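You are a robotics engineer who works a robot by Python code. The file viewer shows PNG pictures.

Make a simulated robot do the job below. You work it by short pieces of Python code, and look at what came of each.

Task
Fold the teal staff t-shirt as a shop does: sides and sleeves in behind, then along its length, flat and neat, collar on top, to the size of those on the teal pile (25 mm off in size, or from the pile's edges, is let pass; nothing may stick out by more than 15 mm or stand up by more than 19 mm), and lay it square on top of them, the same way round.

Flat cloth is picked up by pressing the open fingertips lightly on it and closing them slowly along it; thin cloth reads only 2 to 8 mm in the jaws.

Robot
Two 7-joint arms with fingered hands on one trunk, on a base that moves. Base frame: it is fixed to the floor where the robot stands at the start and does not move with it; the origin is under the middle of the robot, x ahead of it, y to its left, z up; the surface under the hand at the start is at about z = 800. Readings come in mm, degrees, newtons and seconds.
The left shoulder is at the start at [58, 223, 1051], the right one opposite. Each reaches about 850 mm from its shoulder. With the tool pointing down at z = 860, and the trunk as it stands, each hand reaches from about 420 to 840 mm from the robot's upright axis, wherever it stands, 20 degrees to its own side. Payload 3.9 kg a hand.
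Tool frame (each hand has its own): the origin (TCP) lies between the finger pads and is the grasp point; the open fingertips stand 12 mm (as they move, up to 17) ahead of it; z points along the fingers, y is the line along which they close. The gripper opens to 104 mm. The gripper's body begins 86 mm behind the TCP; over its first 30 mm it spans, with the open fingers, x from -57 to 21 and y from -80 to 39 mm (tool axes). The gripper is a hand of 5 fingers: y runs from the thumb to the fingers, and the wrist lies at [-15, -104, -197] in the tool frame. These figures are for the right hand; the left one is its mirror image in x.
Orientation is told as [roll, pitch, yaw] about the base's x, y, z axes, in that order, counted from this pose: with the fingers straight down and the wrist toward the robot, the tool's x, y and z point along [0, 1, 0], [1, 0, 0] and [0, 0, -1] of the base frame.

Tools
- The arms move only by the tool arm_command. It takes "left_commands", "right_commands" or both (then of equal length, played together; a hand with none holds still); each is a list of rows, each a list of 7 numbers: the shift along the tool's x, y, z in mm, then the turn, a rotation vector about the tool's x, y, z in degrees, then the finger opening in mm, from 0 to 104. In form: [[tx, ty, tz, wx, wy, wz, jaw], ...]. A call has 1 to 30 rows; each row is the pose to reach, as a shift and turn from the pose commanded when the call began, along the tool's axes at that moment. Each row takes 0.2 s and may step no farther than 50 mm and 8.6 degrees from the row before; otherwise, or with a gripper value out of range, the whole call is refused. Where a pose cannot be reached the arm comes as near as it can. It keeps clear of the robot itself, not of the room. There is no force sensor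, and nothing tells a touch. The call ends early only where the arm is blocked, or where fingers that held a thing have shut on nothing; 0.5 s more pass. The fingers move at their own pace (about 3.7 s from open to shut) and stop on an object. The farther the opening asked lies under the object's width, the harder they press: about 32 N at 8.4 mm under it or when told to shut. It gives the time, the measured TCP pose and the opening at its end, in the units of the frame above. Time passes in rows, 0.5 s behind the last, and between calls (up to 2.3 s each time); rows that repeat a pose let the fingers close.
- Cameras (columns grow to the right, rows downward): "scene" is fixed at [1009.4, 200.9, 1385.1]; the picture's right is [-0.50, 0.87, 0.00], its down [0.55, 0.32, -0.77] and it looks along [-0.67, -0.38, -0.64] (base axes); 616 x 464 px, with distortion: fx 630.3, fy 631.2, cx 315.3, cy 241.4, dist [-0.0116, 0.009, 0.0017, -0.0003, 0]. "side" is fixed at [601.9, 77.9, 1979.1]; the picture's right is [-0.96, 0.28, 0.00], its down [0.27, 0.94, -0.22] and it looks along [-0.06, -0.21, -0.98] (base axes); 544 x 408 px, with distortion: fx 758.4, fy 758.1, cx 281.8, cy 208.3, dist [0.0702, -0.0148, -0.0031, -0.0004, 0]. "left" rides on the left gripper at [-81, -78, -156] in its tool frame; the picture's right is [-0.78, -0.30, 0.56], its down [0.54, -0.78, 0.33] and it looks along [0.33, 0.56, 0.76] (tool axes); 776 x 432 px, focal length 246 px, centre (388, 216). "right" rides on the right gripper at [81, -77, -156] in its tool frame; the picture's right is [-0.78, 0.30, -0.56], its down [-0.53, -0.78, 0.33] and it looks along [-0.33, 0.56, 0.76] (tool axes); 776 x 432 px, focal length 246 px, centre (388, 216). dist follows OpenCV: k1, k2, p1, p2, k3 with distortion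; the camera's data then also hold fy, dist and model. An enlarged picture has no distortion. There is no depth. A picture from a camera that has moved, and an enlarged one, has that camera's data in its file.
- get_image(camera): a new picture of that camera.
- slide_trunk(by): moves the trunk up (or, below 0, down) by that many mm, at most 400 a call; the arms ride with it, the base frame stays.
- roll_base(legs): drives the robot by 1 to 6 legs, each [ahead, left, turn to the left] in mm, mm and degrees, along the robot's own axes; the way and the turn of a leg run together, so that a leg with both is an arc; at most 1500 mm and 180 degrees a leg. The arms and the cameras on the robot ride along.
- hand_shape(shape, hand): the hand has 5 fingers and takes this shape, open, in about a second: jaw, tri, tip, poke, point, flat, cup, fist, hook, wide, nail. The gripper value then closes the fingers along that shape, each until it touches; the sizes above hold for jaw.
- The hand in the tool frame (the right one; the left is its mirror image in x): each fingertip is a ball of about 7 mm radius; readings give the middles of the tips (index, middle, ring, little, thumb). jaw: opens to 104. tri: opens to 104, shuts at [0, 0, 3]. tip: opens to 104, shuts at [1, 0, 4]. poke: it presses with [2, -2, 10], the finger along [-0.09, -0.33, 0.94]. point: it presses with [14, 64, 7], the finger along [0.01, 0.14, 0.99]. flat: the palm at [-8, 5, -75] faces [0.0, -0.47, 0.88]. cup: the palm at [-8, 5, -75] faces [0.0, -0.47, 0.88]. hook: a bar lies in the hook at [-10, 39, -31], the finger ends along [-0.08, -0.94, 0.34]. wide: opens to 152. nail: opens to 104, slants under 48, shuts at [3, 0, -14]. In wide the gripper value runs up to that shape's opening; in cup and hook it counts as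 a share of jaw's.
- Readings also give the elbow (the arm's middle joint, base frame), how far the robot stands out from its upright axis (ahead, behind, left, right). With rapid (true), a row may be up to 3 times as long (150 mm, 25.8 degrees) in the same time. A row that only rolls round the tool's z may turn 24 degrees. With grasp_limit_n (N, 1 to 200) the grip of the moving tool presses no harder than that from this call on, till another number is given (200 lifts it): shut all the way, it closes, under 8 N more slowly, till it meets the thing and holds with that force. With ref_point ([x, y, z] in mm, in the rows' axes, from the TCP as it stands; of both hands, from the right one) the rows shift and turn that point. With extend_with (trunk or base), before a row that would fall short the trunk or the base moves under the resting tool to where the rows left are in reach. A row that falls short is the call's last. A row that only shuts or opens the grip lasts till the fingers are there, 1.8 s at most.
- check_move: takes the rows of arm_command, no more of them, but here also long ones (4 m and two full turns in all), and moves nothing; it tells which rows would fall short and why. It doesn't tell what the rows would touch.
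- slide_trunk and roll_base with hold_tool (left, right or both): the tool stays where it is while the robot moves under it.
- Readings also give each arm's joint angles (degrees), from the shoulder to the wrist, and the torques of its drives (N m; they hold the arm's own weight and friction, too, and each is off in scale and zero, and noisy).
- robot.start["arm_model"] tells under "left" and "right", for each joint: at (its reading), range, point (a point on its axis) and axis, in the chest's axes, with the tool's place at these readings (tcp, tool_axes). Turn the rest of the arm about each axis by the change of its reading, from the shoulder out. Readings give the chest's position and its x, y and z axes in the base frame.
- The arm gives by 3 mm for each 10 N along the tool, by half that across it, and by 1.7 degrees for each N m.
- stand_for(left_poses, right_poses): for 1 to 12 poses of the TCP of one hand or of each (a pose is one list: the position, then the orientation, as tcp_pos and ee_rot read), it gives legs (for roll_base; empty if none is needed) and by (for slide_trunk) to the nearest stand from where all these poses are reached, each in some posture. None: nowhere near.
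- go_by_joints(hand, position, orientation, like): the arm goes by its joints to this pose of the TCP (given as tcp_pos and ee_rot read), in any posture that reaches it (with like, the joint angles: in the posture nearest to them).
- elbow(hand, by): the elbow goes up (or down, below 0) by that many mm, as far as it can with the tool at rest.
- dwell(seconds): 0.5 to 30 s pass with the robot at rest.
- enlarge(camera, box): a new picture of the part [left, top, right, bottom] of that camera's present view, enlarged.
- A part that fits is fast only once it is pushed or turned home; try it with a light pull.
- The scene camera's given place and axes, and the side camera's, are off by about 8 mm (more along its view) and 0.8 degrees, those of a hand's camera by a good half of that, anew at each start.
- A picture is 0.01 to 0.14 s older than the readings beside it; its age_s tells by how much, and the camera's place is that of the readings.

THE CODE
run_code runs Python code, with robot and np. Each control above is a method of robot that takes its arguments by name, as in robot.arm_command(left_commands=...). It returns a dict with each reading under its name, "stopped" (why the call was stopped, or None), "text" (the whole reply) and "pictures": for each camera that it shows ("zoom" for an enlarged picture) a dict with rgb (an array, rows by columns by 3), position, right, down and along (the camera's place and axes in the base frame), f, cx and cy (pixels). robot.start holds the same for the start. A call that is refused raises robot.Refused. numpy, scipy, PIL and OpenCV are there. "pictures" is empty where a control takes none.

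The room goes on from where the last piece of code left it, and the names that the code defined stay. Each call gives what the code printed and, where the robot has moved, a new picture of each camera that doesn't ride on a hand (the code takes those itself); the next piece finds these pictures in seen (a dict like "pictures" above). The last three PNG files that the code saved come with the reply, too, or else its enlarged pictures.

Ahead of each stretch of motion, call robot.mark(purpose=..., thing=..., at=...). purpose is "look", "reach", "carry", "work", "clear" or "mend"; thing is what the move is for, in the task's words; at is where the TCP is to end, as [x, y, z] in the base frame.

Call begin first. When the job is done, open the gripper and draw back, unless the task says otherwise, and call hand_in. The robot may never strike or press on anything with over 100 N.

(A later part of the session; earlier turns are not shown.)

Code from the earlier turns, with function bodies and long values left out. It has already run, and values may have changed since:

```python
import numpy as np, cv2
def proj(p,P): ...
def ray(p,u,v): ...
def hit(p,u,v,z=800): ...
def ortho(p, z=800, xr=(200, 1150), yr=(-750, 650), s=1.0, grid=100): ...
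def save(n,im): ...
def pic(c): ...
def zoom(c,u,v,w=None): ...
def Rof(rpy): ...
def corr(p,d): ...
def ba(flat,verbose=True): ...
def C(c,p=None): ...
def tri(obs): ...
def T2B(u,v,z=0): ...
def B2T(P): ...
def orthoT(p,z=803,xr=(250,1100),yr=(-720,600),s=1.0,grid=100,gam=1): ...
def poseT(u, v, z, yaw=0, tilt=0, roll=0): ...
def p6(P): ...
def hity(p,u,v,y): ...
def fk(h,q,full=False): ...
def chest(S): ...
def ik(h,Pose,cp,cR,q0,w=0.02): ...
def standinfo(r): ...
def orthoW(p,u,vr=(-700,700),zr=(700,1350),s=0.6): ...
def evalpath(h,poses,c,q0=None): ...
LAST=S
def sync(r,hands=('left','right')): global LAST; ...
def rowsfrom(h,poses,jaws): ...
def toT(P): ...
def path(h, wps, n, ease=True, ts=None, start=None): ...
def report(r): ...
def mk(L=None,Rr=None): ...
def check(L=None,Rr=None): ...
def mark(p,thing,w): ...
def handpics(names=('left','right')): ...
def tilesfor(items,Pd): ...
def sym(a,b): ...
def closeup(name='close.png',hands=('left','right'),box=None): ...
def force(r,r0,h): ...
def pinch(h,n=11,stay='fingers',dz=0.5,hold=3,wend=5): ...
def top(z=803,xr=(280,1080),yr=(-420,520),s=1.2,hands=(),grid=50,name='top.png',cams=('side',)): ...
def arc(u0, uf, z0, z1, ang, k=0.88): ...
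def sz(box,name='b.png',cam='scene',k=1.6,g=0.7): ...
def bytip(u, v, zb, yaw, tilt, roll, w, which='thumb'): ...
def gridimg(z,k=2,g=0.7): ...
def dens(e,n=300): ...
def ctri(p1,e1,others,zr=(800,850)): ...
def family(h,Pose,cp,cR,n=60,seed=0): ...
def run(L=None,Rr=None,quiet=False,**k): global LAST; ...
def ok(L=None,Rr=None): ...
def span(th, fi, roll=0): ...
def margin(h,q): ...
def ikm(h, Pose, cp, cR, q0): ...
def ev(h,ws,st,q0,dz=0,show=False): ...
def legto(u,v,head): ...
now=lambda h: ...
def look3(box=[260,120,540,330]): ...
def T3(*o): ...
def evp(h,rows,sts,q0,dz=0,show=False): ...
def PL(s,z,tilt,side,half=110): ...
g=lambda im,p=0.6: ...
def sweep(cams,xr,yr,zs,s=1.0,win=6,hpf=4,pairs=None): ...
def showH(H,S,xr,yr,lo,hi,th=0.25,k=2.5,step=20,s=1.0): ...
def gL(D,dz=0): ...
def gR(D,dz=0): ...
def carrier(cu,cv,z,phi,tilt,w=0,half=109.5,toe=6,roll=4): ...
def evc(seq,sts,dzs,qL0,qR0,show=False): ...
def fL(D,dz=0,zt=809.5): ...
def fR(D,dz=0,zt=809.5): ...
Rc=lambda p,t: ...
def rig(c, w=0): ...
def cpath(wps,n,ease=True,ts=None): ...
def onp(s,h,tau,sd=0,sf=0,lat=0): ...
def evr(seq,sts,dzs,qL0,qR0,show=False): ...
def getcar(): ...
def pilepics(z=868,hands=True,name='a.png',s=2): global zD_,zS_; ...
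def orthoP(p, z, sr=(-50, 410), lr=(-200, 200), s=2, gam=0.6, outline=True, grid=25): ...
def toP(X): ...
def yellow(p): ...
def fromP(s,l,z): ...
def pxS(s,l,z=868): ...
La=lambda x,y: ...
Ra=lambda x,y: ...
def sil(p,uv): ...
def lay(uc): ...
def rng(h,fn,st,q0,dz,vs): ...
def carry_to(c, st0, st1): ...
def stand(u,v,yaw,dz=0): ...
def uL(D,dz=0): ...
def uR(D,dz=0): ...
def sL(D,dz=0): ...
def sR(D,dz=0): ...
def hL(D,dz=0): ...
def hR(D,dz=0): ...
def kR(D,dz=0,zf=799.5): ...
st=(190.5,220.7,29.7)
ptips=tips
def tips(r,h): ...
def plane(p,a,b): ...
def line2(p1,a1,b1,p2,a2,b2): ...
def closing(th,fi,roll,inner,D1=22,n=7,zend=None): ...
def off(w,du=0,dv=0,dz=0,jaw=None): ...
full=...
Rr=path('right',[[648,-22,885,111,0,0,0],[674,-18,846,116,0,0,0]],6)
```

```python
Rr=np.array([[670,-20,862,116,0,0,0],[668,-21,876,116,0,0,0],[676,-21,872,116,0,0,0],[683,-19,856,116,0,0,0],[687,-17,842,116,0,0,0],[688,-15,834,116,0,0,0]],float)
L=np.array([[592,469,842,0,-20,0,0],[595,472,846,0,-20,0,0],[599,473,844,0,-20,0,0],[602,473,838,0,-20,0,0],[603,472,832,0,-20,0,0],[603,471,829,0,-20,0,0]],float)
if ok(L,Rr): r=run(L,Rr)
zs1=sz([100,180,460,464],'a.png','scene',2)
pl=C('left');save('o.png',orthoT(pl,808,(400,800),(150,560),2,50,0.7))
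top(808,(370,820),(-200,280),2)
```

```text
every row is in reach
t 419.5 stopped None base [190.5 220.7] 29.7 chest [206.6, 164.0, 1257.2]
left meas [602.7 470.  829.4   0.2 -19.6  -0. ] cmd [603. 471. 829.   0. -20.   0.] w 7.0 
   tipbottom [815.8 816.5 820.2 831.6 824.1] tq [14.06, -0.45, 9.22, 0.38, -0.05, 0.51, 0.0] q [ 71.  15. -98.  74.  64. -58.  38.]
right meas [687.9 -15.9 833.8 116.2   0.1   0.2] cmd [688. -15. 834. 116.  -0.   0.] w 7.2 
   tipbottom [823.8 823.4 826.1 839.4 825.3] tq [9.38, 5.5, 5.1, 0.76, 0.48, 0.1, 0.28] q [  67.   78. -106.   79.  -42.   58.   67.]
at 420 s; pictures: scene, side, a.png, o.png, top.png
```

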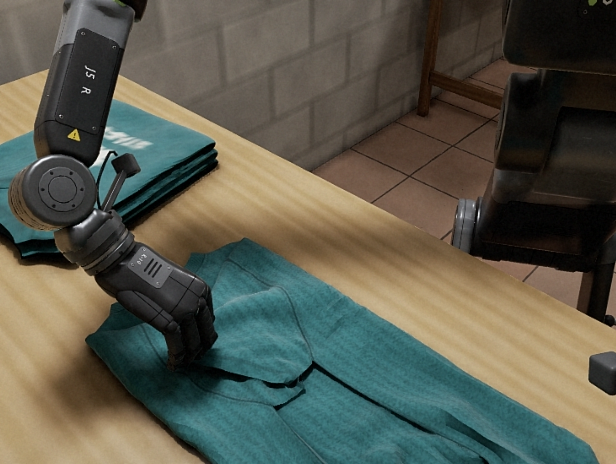

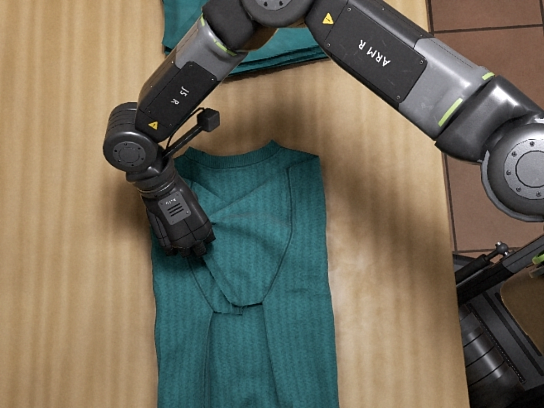

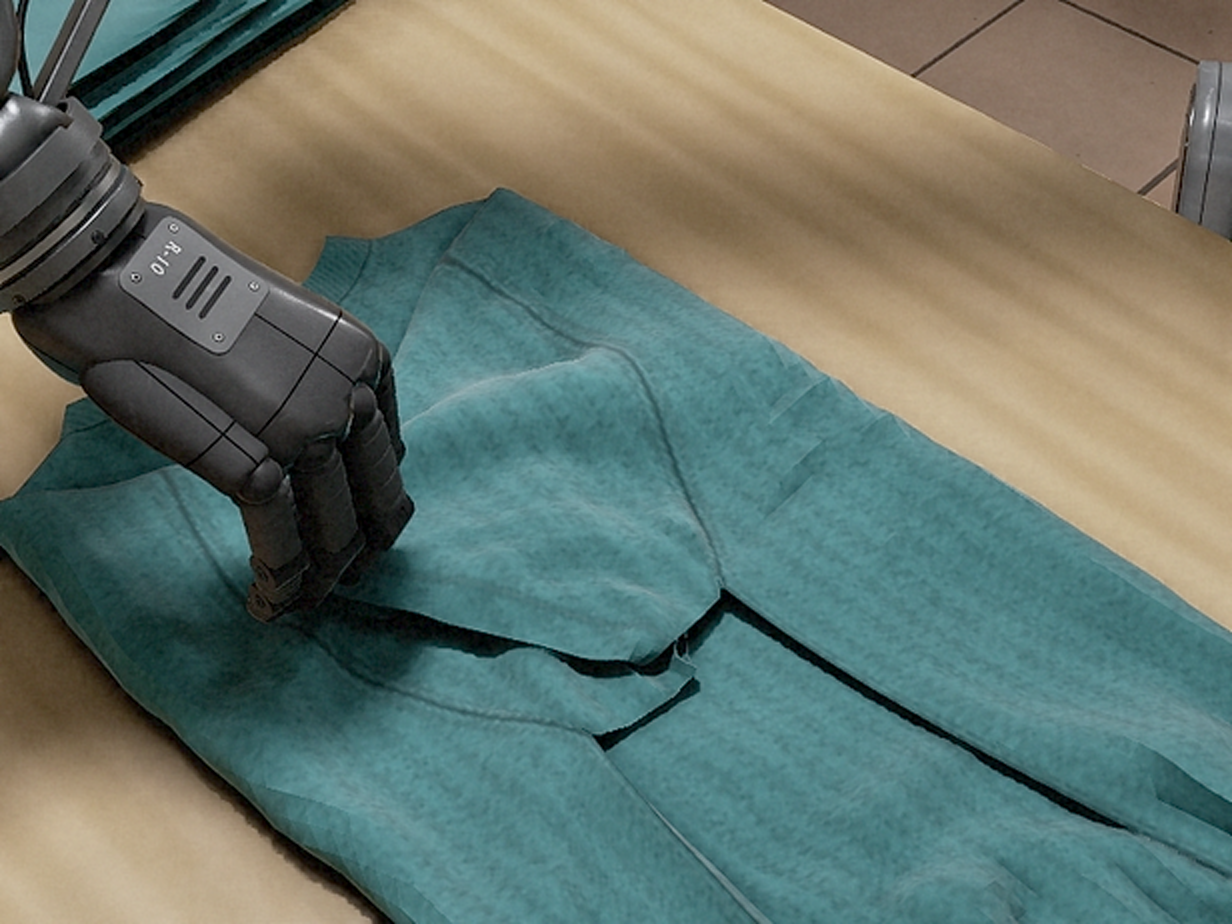

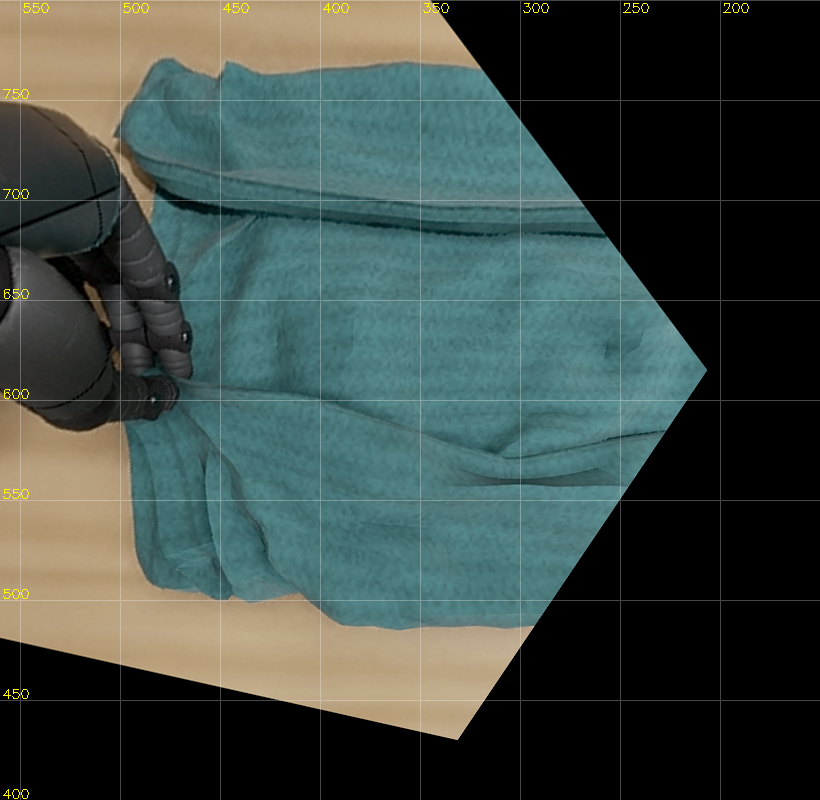

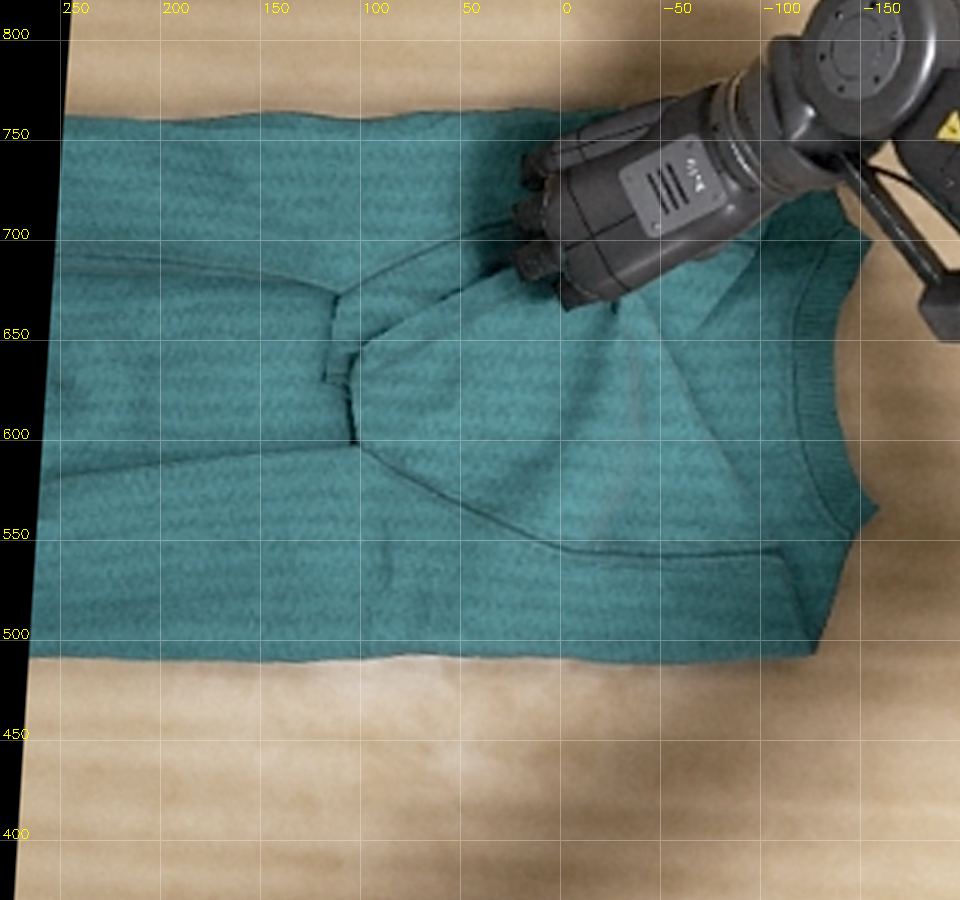

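```python
R1=np.array([[689,-15,828,116,0,0,0],[690,-16,826,116,0,0,14],[693,-20,826,116,0,0,28],[698,-27,829,116,0,0,38],[703,-33,840,115,0,0,40],[706,-30,866,113,0,0,40]],float)
R2=path('right',[[712,60,915,104,0,0,38],[725,280,935,94,0,0,36],[732,400,925,90,-2,0,36]],13,start=list(R1[-1]))
L1=np.array([[603,471,826,0,-20,0,0],[606,471,826,0,-20,0,14],[613,471,826,0,-20,0,26],[624,472,828,0,-19,0,34],[632,474,838,0,-16,0,36],[630,478,862,-4,-12,0,36]],float)
L2=path('left',[[590,490,905,-38,-2,0,36],[535,500,920,-88,8,0,36]],13,start=list(L1[-1]),ease=False)
L=np.vstack([L1,L2]);Rr=np.vstack([R1,R2])
print(np.abs(np.diff(L,axis=0)).max(0).round(1),np.abs(np.diff(Rr,axis=0)).max(0).round(1))
print(evp('left',L[::3],[st]*7,LAST['left_joint angles'],200,True))
print(evp('right',Rr[::3],[st]*7,LAST['right_joint angles'],200,True))
print(ok(L,Rr))
S=robot.start['pictures']
ims=[orthoT(C(c,S[c]),803,(280,1080),(-350,620),0.8,50,0.8) for c in('side','left','right')]
save('s.png',np.hstack(ims[:2]));save('s2.png',ims[2])
```

```text
[11.   4.  24.   7.3  4.   0.  14. ] [ 5.  44.5 26.   2.6  0.6  0.  14. ]
    [603. 471. 826.   0. -20.   0.] [ 70.  14. -98.  73.  64. -58.  37.] elbow [ 321.  624. 1145.] wrist [588. 486. 994.]
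    [624. 472. 828.   0. -19.   0.] [ 70.  12. -98.  68.  65. -57.  34.] elbow [ 331.  612. 1145.] wrist [607. 487. 996.]
    [623. 480. 872. -10. -10.   0.] [ 73.  20. -96.  80.  62. -52.  30.] elbow [ 304.  650. 1163.] wrist [ 583.  502. 1035.]
    [602. 487. 896. -27.  -5.   0.] [ 74.  28. -94.  87.  72. -45.   7.] elbow [ 272.  680. 1172.] wrist [ 557.  527. 1055.]
    [581. 492. 909. -46.  -0.   0.] [ 70.  33. -88.  88.  90. -47. -27.] elbow [ 244.  693. 1160.] wrist [ 542.  554. 1062.]
    [558. 497. 917. -66.   4.   0.] [ 66.  33. -80.  83. 105. -58. -59.] elbow [ 235.  692. 1144.] wrist [ 539.  578. 1065.]
    [535. 500. 920. -88.   8.   0.] [ 65.  30. -77.  74. 114. -75. -83.] elbow [ 249.  681. 1138.] wrist [ 547.  592. 1062.]
0/J2:37 0/J2:35 0/J2:43 0/J2:51 0/J2:56 0/J2:56 0/J6:40
    [689. -15. 828. 116.   0.   0.] [  66.   78. -106.   78.  -41.   57.   66.] elbow [ 536. -203. 1217.] wrist [734. -73. 981.]
    [698. -27. 829. 116.   0.   0.] [  66.   77. -106.   75.  -40.   60.   64.] elbow [ 537. -201. 1216.] wrist [743. -85. 982.]
    [707. -14. 878. 111.   0.   0.] [  72.   82. -103.   82.  -45.   61.   76.] elbow [ 524. -216. 1232.] wrist [ 747.  -76. 1031.]
    [712.  66. 916. 104.   0.   0.] [  78.   79. -102.   92.  -52.   54.   98.] elbow [ 535. -205. 1236.] wrist [ 744.    0. 1069.]
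    [720. 191. 931.  97.   0.   0.] [  83.   66. -104.   94.  -62.   44.  123.] elbow [ 586. -144. 1234.] wrist [ 744.  122. 1085.]
    [727. 315. 934.  93.  -0.   0.] [  86.   47. -107.   86.  -68.   38.  143.] elbow [ 628.  -46. 1236.] wrist [ 745.  246. 1088.]
    [732. 400. 925.  90.  -2.   0.] [  89.   31. -113.   73.  -65.   35.  149.] elbow [ 638.   45. 1243.] wrist [ 747.  334. 1081.]
0/J3:41 0/J3:41 0/J3:44 0/J3:45 0/J3:43 0/J7:29 0/J7:23
every row is in reach
True
at 420 s; pictures: scene, side, s.png, s2.png
```

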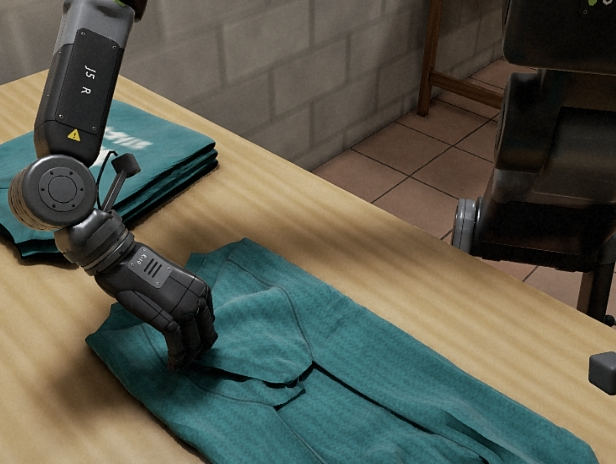

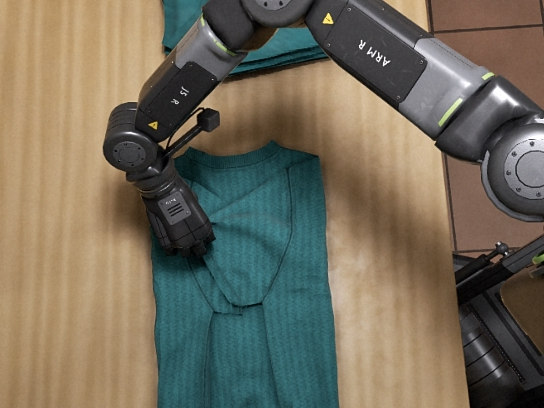

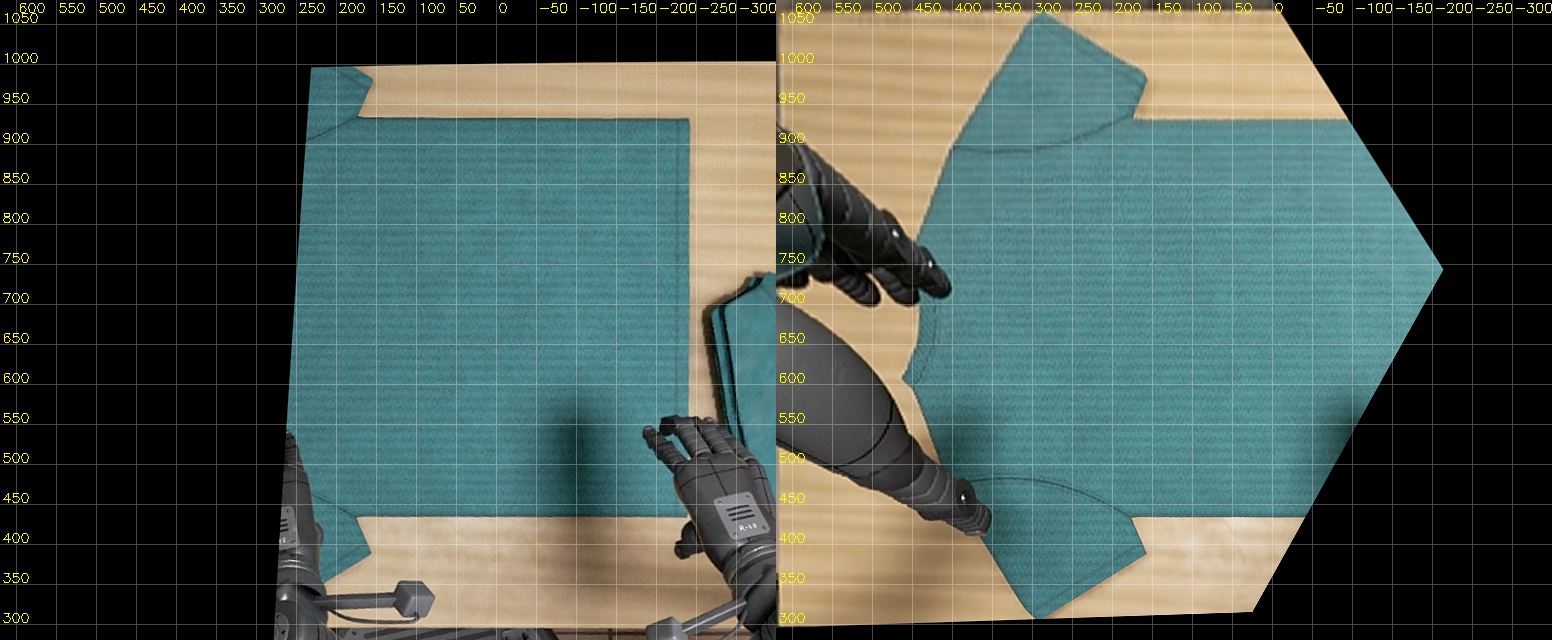

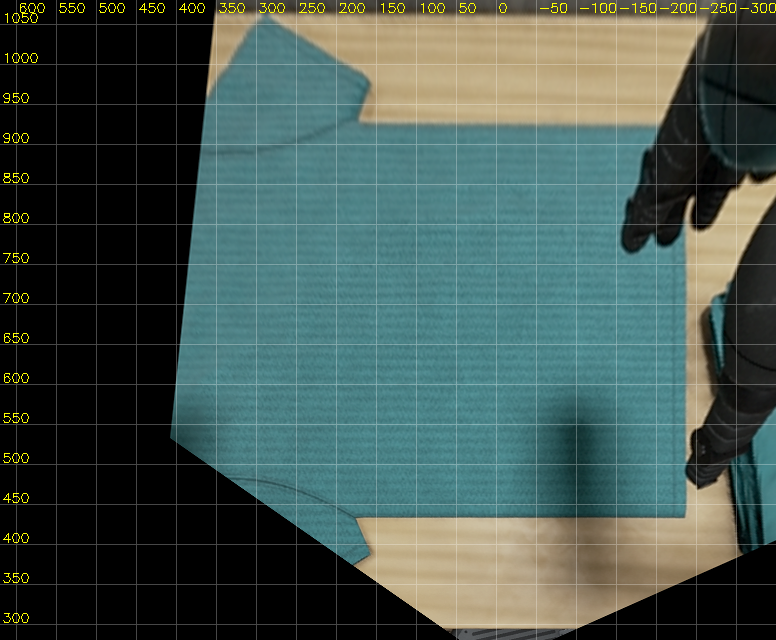

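```python
mark('clear','teal staff t-shirt',Rr[-1])
r=run(L,Rr)
zs1=sz([60,200,460,464],'a.png','scene',2)
pl,pr=C('left'),C('right')
save('o.png',np.hstack([orthoT(p,806,(440,820),(200,560),2,50,0.7) for p in (pl,pr)]))
top(808,(420,820),(-200,280),2)
```

```text
t 424.8 stopped None base [190.5 220.7] 29.7 chest [207.4, 166.3, 1257.6]
left meas [535.  499.1 920.7 -87.9   8.1  -0.1] cmd [535. 500. 920. -88.   8.   0.] w 37.4 
   tipbottom [913.3 912.9 917.  929.9 906.7] tq [13.83, 1.44, 9.63, 1.36, 0.65, 0.07, 0.08] q [ 68.  31. -81.  75. 117. -73. -84.]
right meas [732.  398.3 925.7  90.1  -1.8   0.2] cmd [732. 400. 925.  90.  -2.   0.] w 36.7 
   tipbottom [913.3 913.8 917.  929.1 916.3] tq [18.34, -0.46, 6.38, 0.49, 0.26, -0.7, 0.18] q [  85.   32. -107.   74.  -71.   38.  150.]
at 425 s; pictures: scene, side, a.png, o.png, top.png
```

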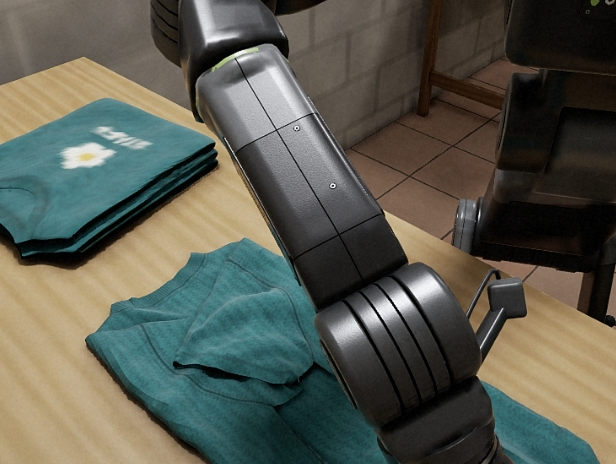

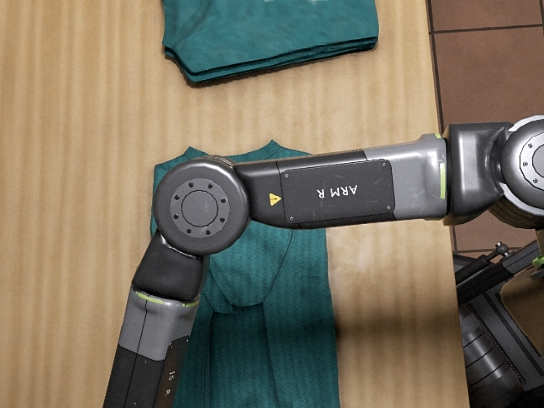

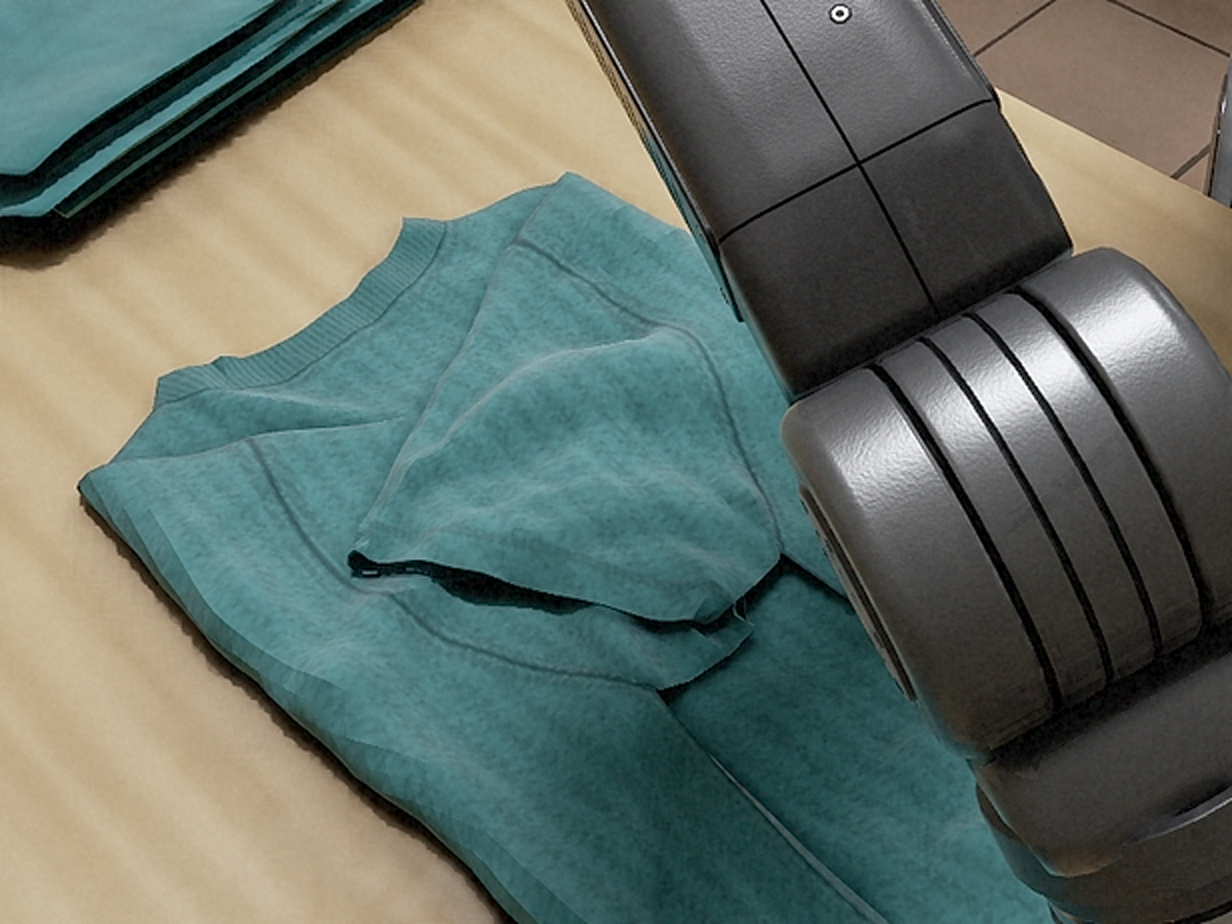

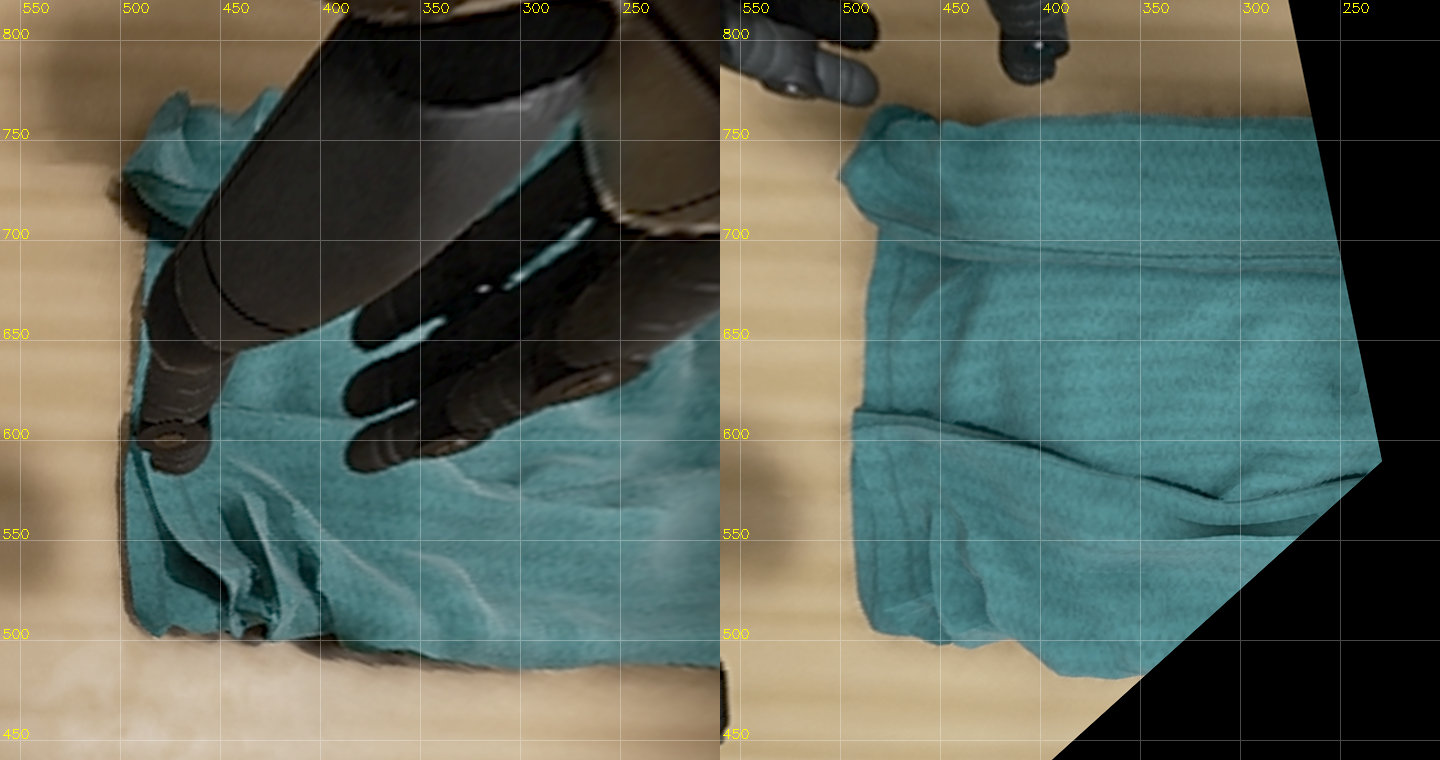

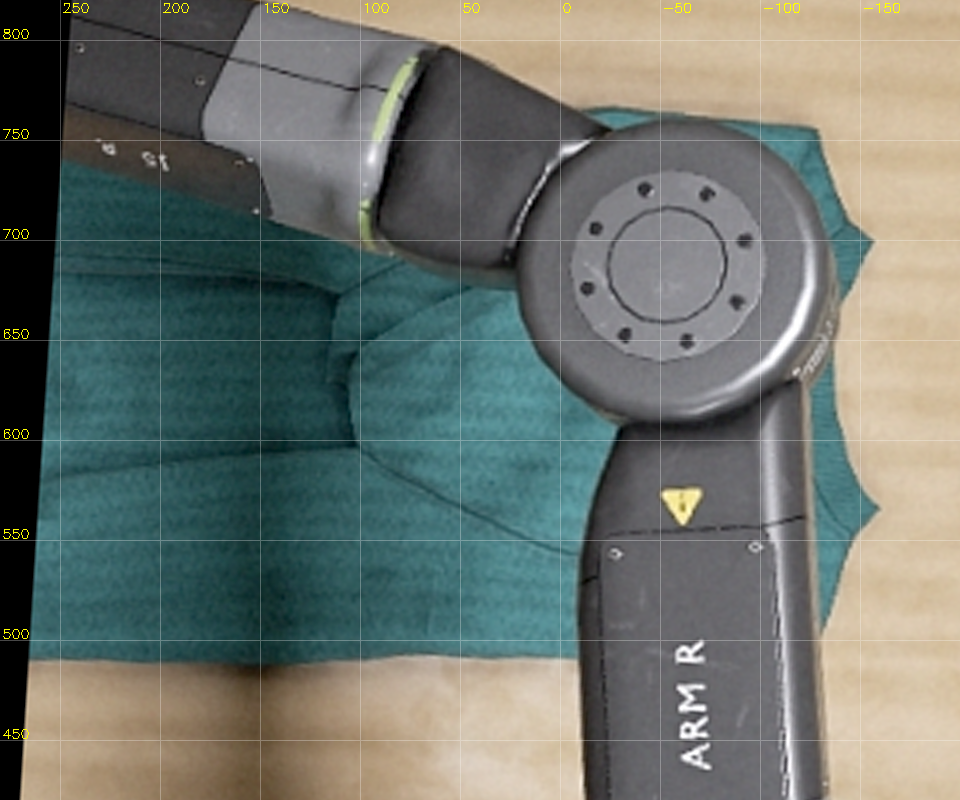

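```python
zl=robot.enlarge(camera='left',box=[365,215,475,320])['pictures']['zoom']
save('a.png',cv2.resize(g(zl['rgb'],0.65),None,fx=1.8,fy=1.8,interpolation=cv2.INTER_CUBIC))
zr=robot.enlarge(camera='right',box=[60,80,380,290])['pictures']['zoom']
save('b.png',cv2.resize(g(zr['rgb'],0.65),None,fx=1.8,fy=1.8,interpolation=cv2.INTER_CUBIC))
zl2=robot.enlarge(camera='left',box=[290,295,370,360])['pictures']['zoom']
save('c.png',cv2.resize(g(zl2['rgb'],0.6),None,fx=1.3,fy=1.3,interpolation=cv2.INTER_CUBIC))
```

```text
at 425 s; pictures: a.png, b.png, c.png
```

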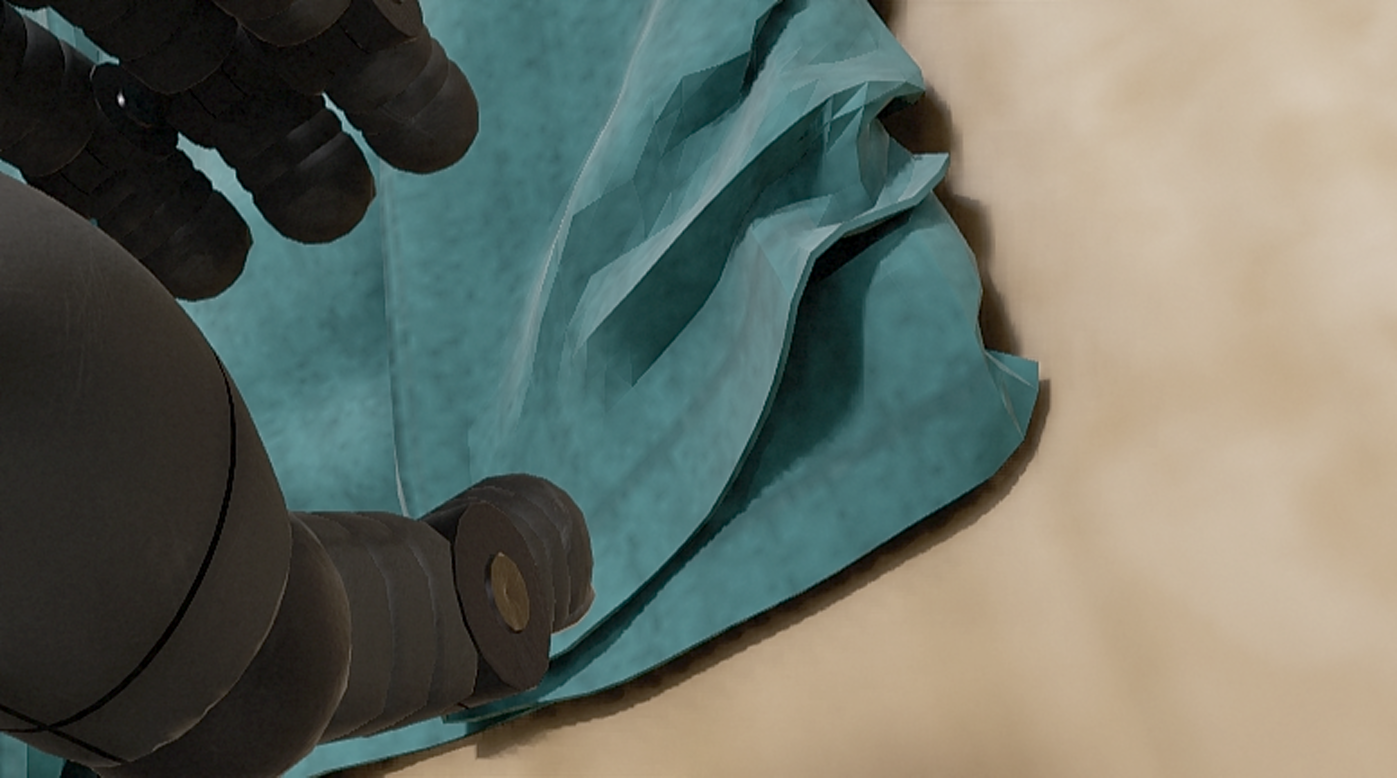

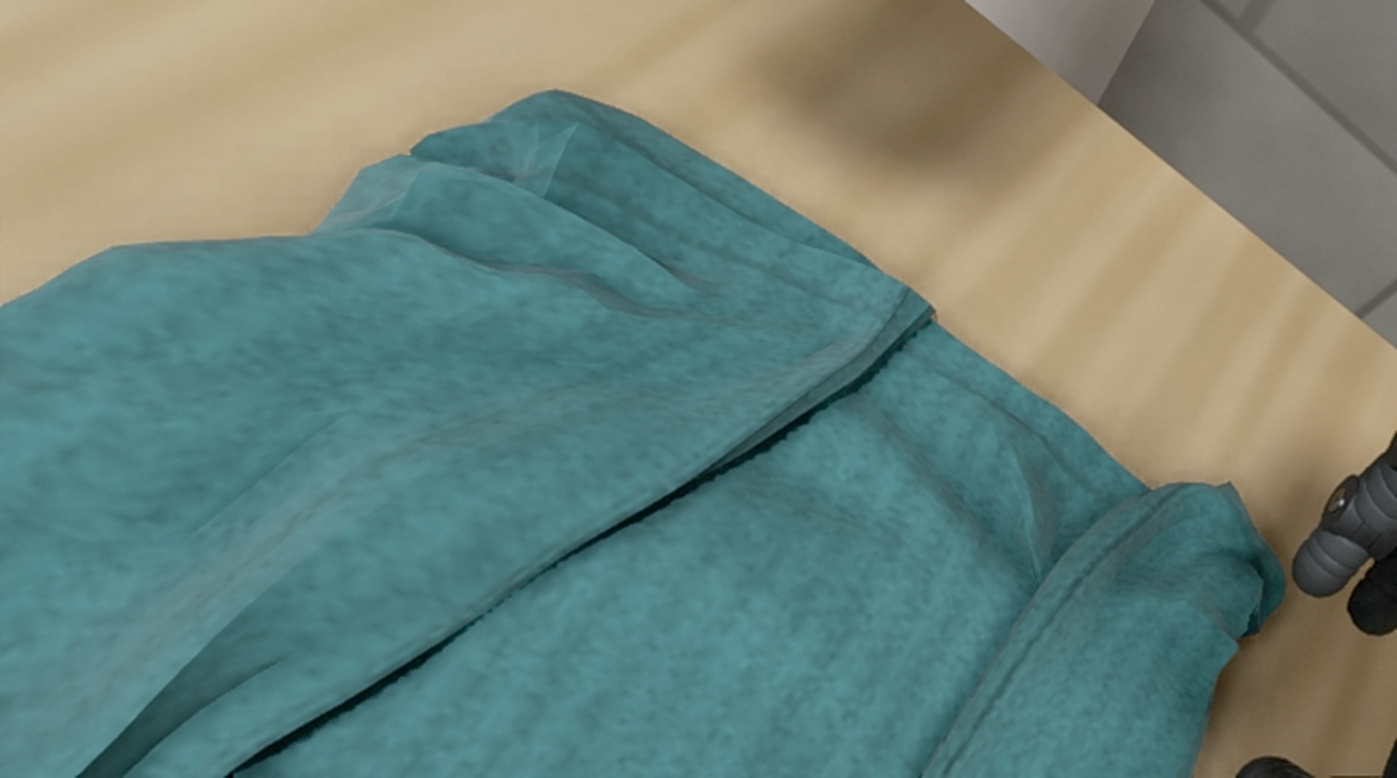

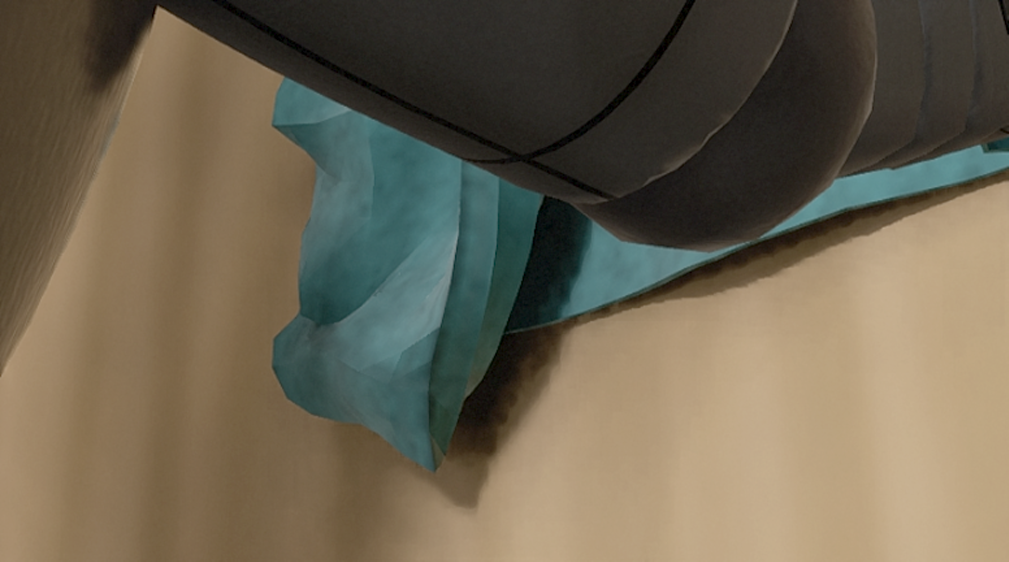

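```python
Zl,Zr=C('left',zl),C('right',zr)
print('hem ridge',T3((Zl,(812,255),1.8),(Zr,(575,128),1.8)),'corner',T3((Zl,(945,155),1.8),(Zr,(428,138),1.8)))
for q in[(770,210),(700,310),(745,120),(600,330),(775,400),(720,510)]: print(q,[B2T(hit(Zl,q[0]/1.8,q[1]/1.8,z)).round() for z in(810,820)])
ws=span([508,492,808],[519,446,806.5],0);print(np.round(ws,1));print(ptips('left',ws))
```

```text
hem ridge (array([524., 462., 829.]), np.float64(12.3)) corner (array([501., 447., 813.]), np.float64(5.4))
(770, 210) [array([531., 437., 810.]), array([527., 444., 820.])]
(700, 310) [array([548., 448., 810.]), array([544., 454., 820.])]
(745, 120) [array([529., 419., 810.]), array([526., 426., 820.])]
(600, 330) [array([567., 442., 810.]), array([563., 448., 820.])]
(775, 400) [array([541., 469., 810.]), array([537., 474., 820.])]
(720, 510) [array([556., 482., 810.]), array([551., 486., 820.])]
[513.5 469.  817.6 -76.6  -1.    0.   32.3]
[[513.  445.1 806.5]
 [529.6 449.1 806.2]
 [545.7 451.8 810.2]
 [560.4 454.6 824.4]
 [507.9 492.5 808.3]]
at 425 s; pictures: none, as the robot has not moved
```

```python
ws=span([514,491,808.5],[526,445,806.8],0)
L1=path('left',[[525,476,875,-80,2,0,33],off(ws,dz=20)],5)
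L2=np.array([off(ws,dz=6),ws,off(ws,-1,6),off(ws,-2,14),off(ws,-3,22),off(ws,-4,30),off(ws,-4,34),off(ws,-4,34,10),off(ws,2,22,32),off(ws,8,10,46)])
L=np.vstack([L1,L2])
Rr=path('right',[[734,445,895,90,-3,0,35],[735,466,868,90,-4,0,35]],len(L))
if ok(L,Rr):
    mark('mend','teal staff t-shirt',L2[6])
    r=run(L,Rr)
zl=robot.enlarge(camera='left',box=[340,190,480,330])['pictures']['zoom']
save('a.png',cv2.resize(g(zl['rgb'],0.65),None,fx=1.8,fy=1.8,interpolation=cv2.INTER_CUBIC))
zr=robot.enlarge(camera='right',box=[20,20,440,320])['pictures']['zoom']
save('b.png',cv2.resize(g(zr['rgb'],0.65),None,fx=1.8,fy=1.8,interpolation=cv2.INTER_CUBIC))
pl,pr=C('left'),C('right')
save('o.png',np.hstack([orthoT(p,806,(440,820),(300,560),2.5,20,0.7) for p in (pl,pr)]))
```

```text
every row is in reach
t 428.3 stopped None base [190.5 220.7] 29.7 chest [207.5, 166.8, 1257.4]
left meas [527.5 477.6 864.4 -75.4  -1.1   0.1] cmd [528.  477.9 864.  -75.4  -1.2   0. ] w 32.9 
   tipbottom [853.  853.4 856.9 869.  854.9] tq [12.88, 0.37, 10.02, 1.15, 0.51, 0.29, 0.02] q [ 66.  32. -89.  84. 103. -56. -64.]
right meas [734.3 464.9 867.8  90.2  -4.    0.5] cmd [735. 466. 868.  90.  -4.   0.] w 35.1 
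   tipbottom [854.8 855.1 858.3 869.8 859.4] tq [20.66, -0.26, 4.8, 0.67, 0.21, -0.75, 0.29] q [  77.   16. -104.   51.  -67.   40.  143.]
at 428 s; pictures: scene, side, a.png, b.png, o.png
```

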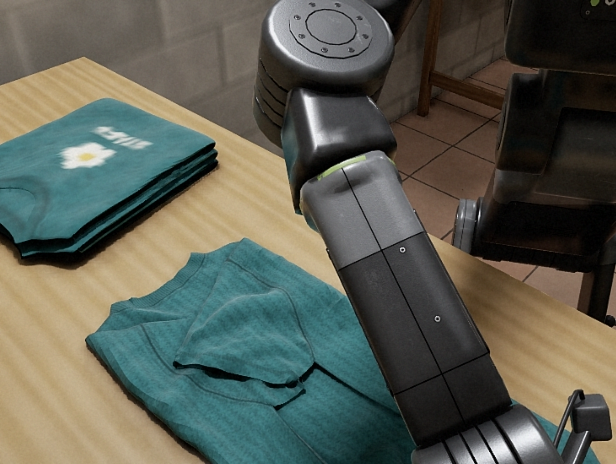

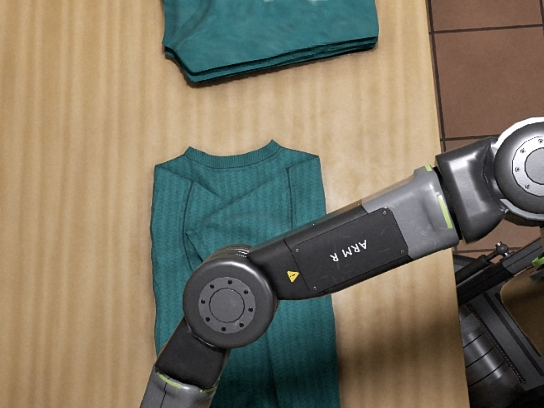

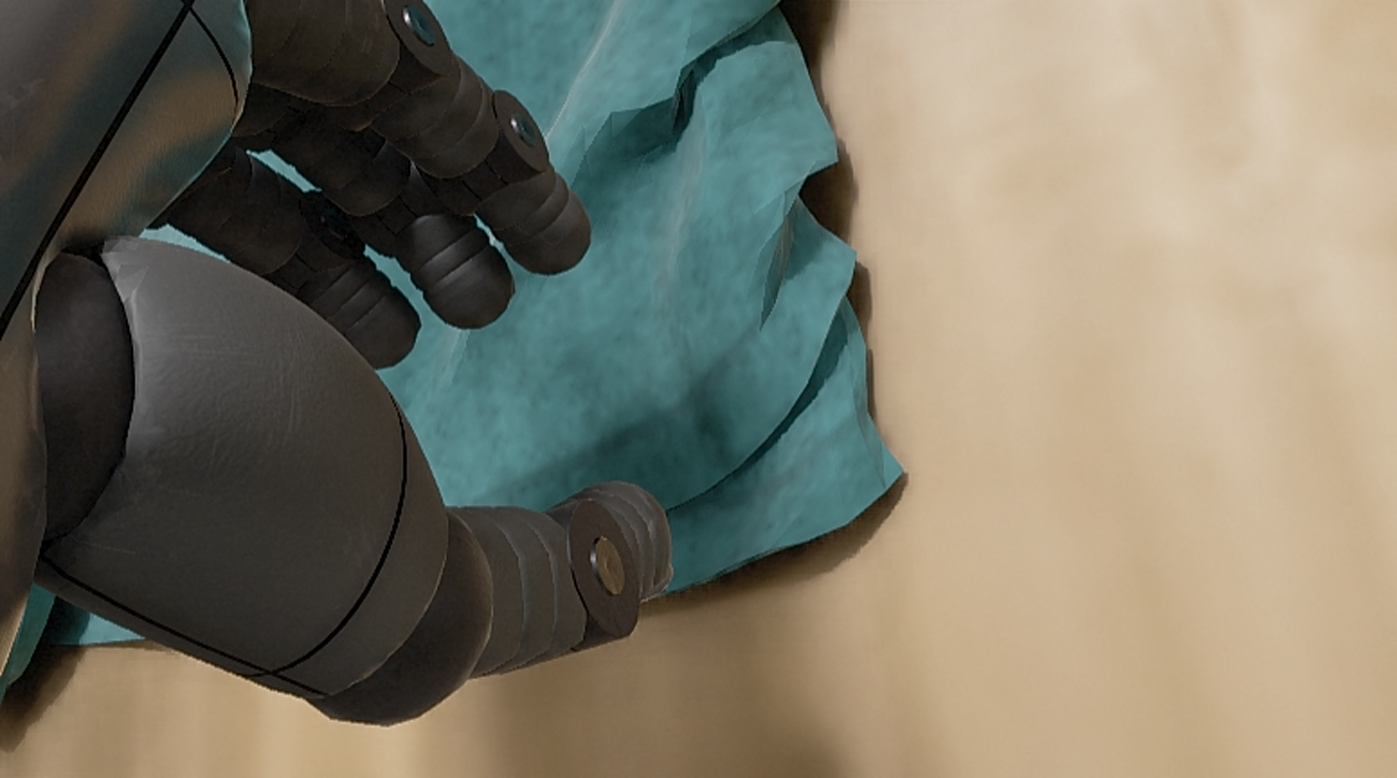

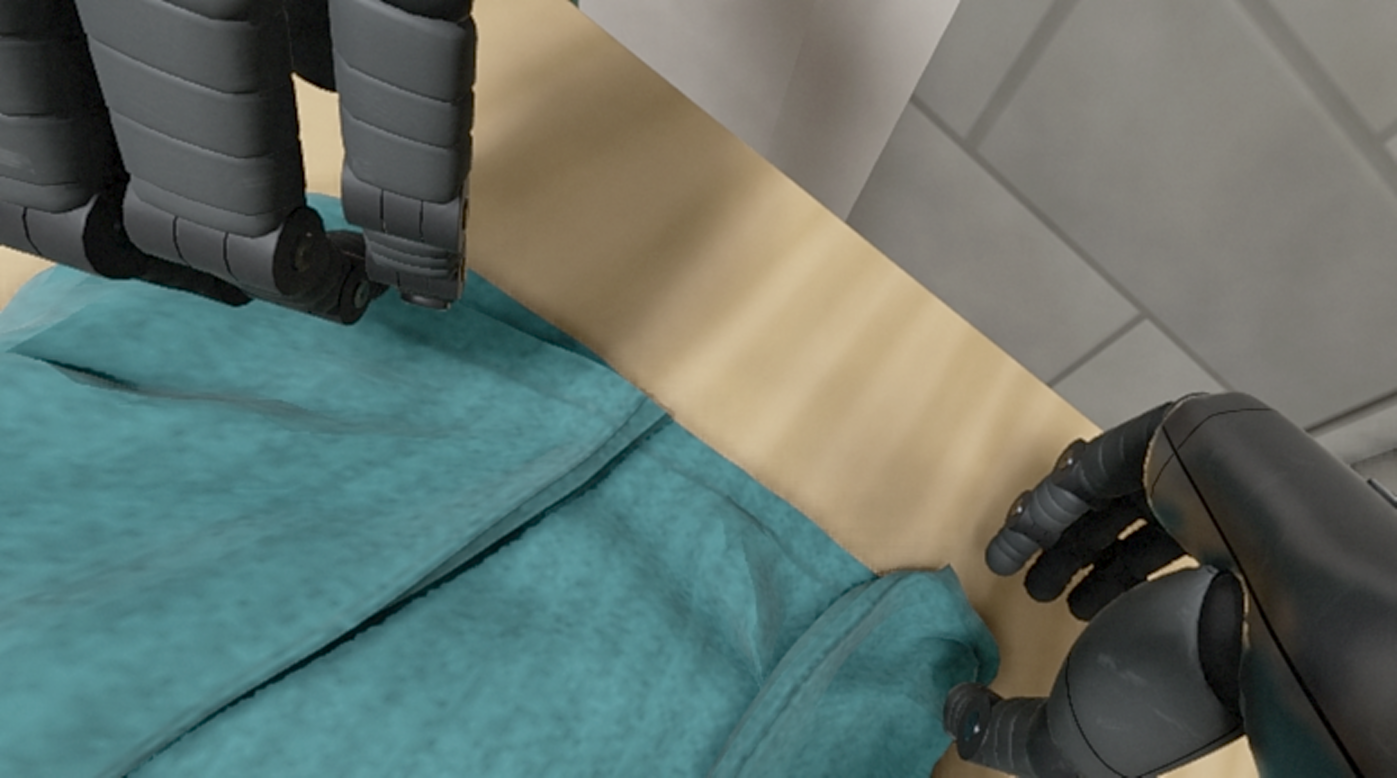

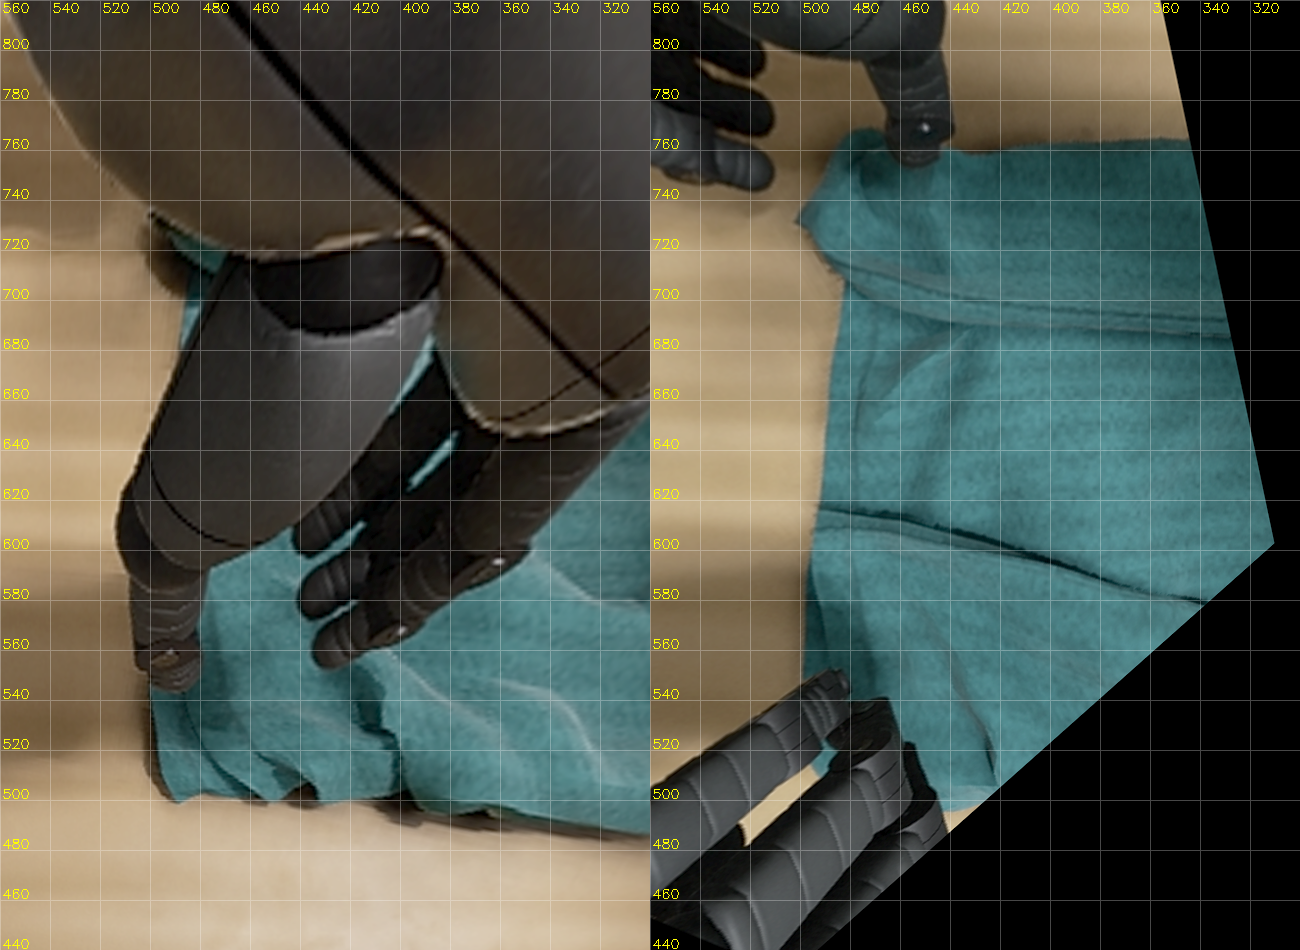

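```python
thL,fiL=[528,511,798.7],[528,450,802.5]
thR,fiR=[735,455,802.5],[735,514,798.7]
wL,wR=span(thL,fiL,0),span(thR,fiR,0);print(np.round(wL,1),np.round(wR,1))
L=np.vstack([path('left',[off(wL,dz=20)],4),[off(wL,dz=6),wL],closing(thL,fiL,0,'fingers',22,8)])
Rr=np.vstack([path('right',[off(wR,dz=20)],4),[off(wR,dz=6),wR],closing(thR,fiR,0,'thumb',22,8)])
if ok(L,Rr):
    mark('reach','teal staff t-shirt',L[-1])
    r=run(L,Rr)
closeup('close.png')
```

```text
[528.  480.7 810.9 -90.    4.2   0.   46.2] [735.  484.7 810.9  90.   -3.    0.   44.1]
every row is in reach
t 432.6 stopped None base [190.5 220.7] 29.7 chest [206.8, 166.8, 1258.2]
left meas [527.6 461.5 812.  -89.9  11.7  -0. ] cmd [528.  461.6 810.9 -90.   11.6   0. ] w 12.6 
   tipbottom [804.8 804.1 807.5 818.7 803.5] tq [11.91, 0.32, 6.77, 1.24, 0.4, -0.03, 0.02] q [ 57.  23. -83.  62. 117. -68. -97.]
right meas [734.6 465.6 812.5  90.3  -7.9   0.3] cmd [735.  466.4 810.9  90.   -8.    0. ] w 12.4 
   tipbottom [799.7 800.8 803.2 815.9 806.2] tq [18.21, -0.7, 3.01, 0.07, 0.11, -0.3, 0.15] q [  71.    8. -103.   35.  -66.   43.  135.]
at 433 s; pictures: scene, side, close.png
```

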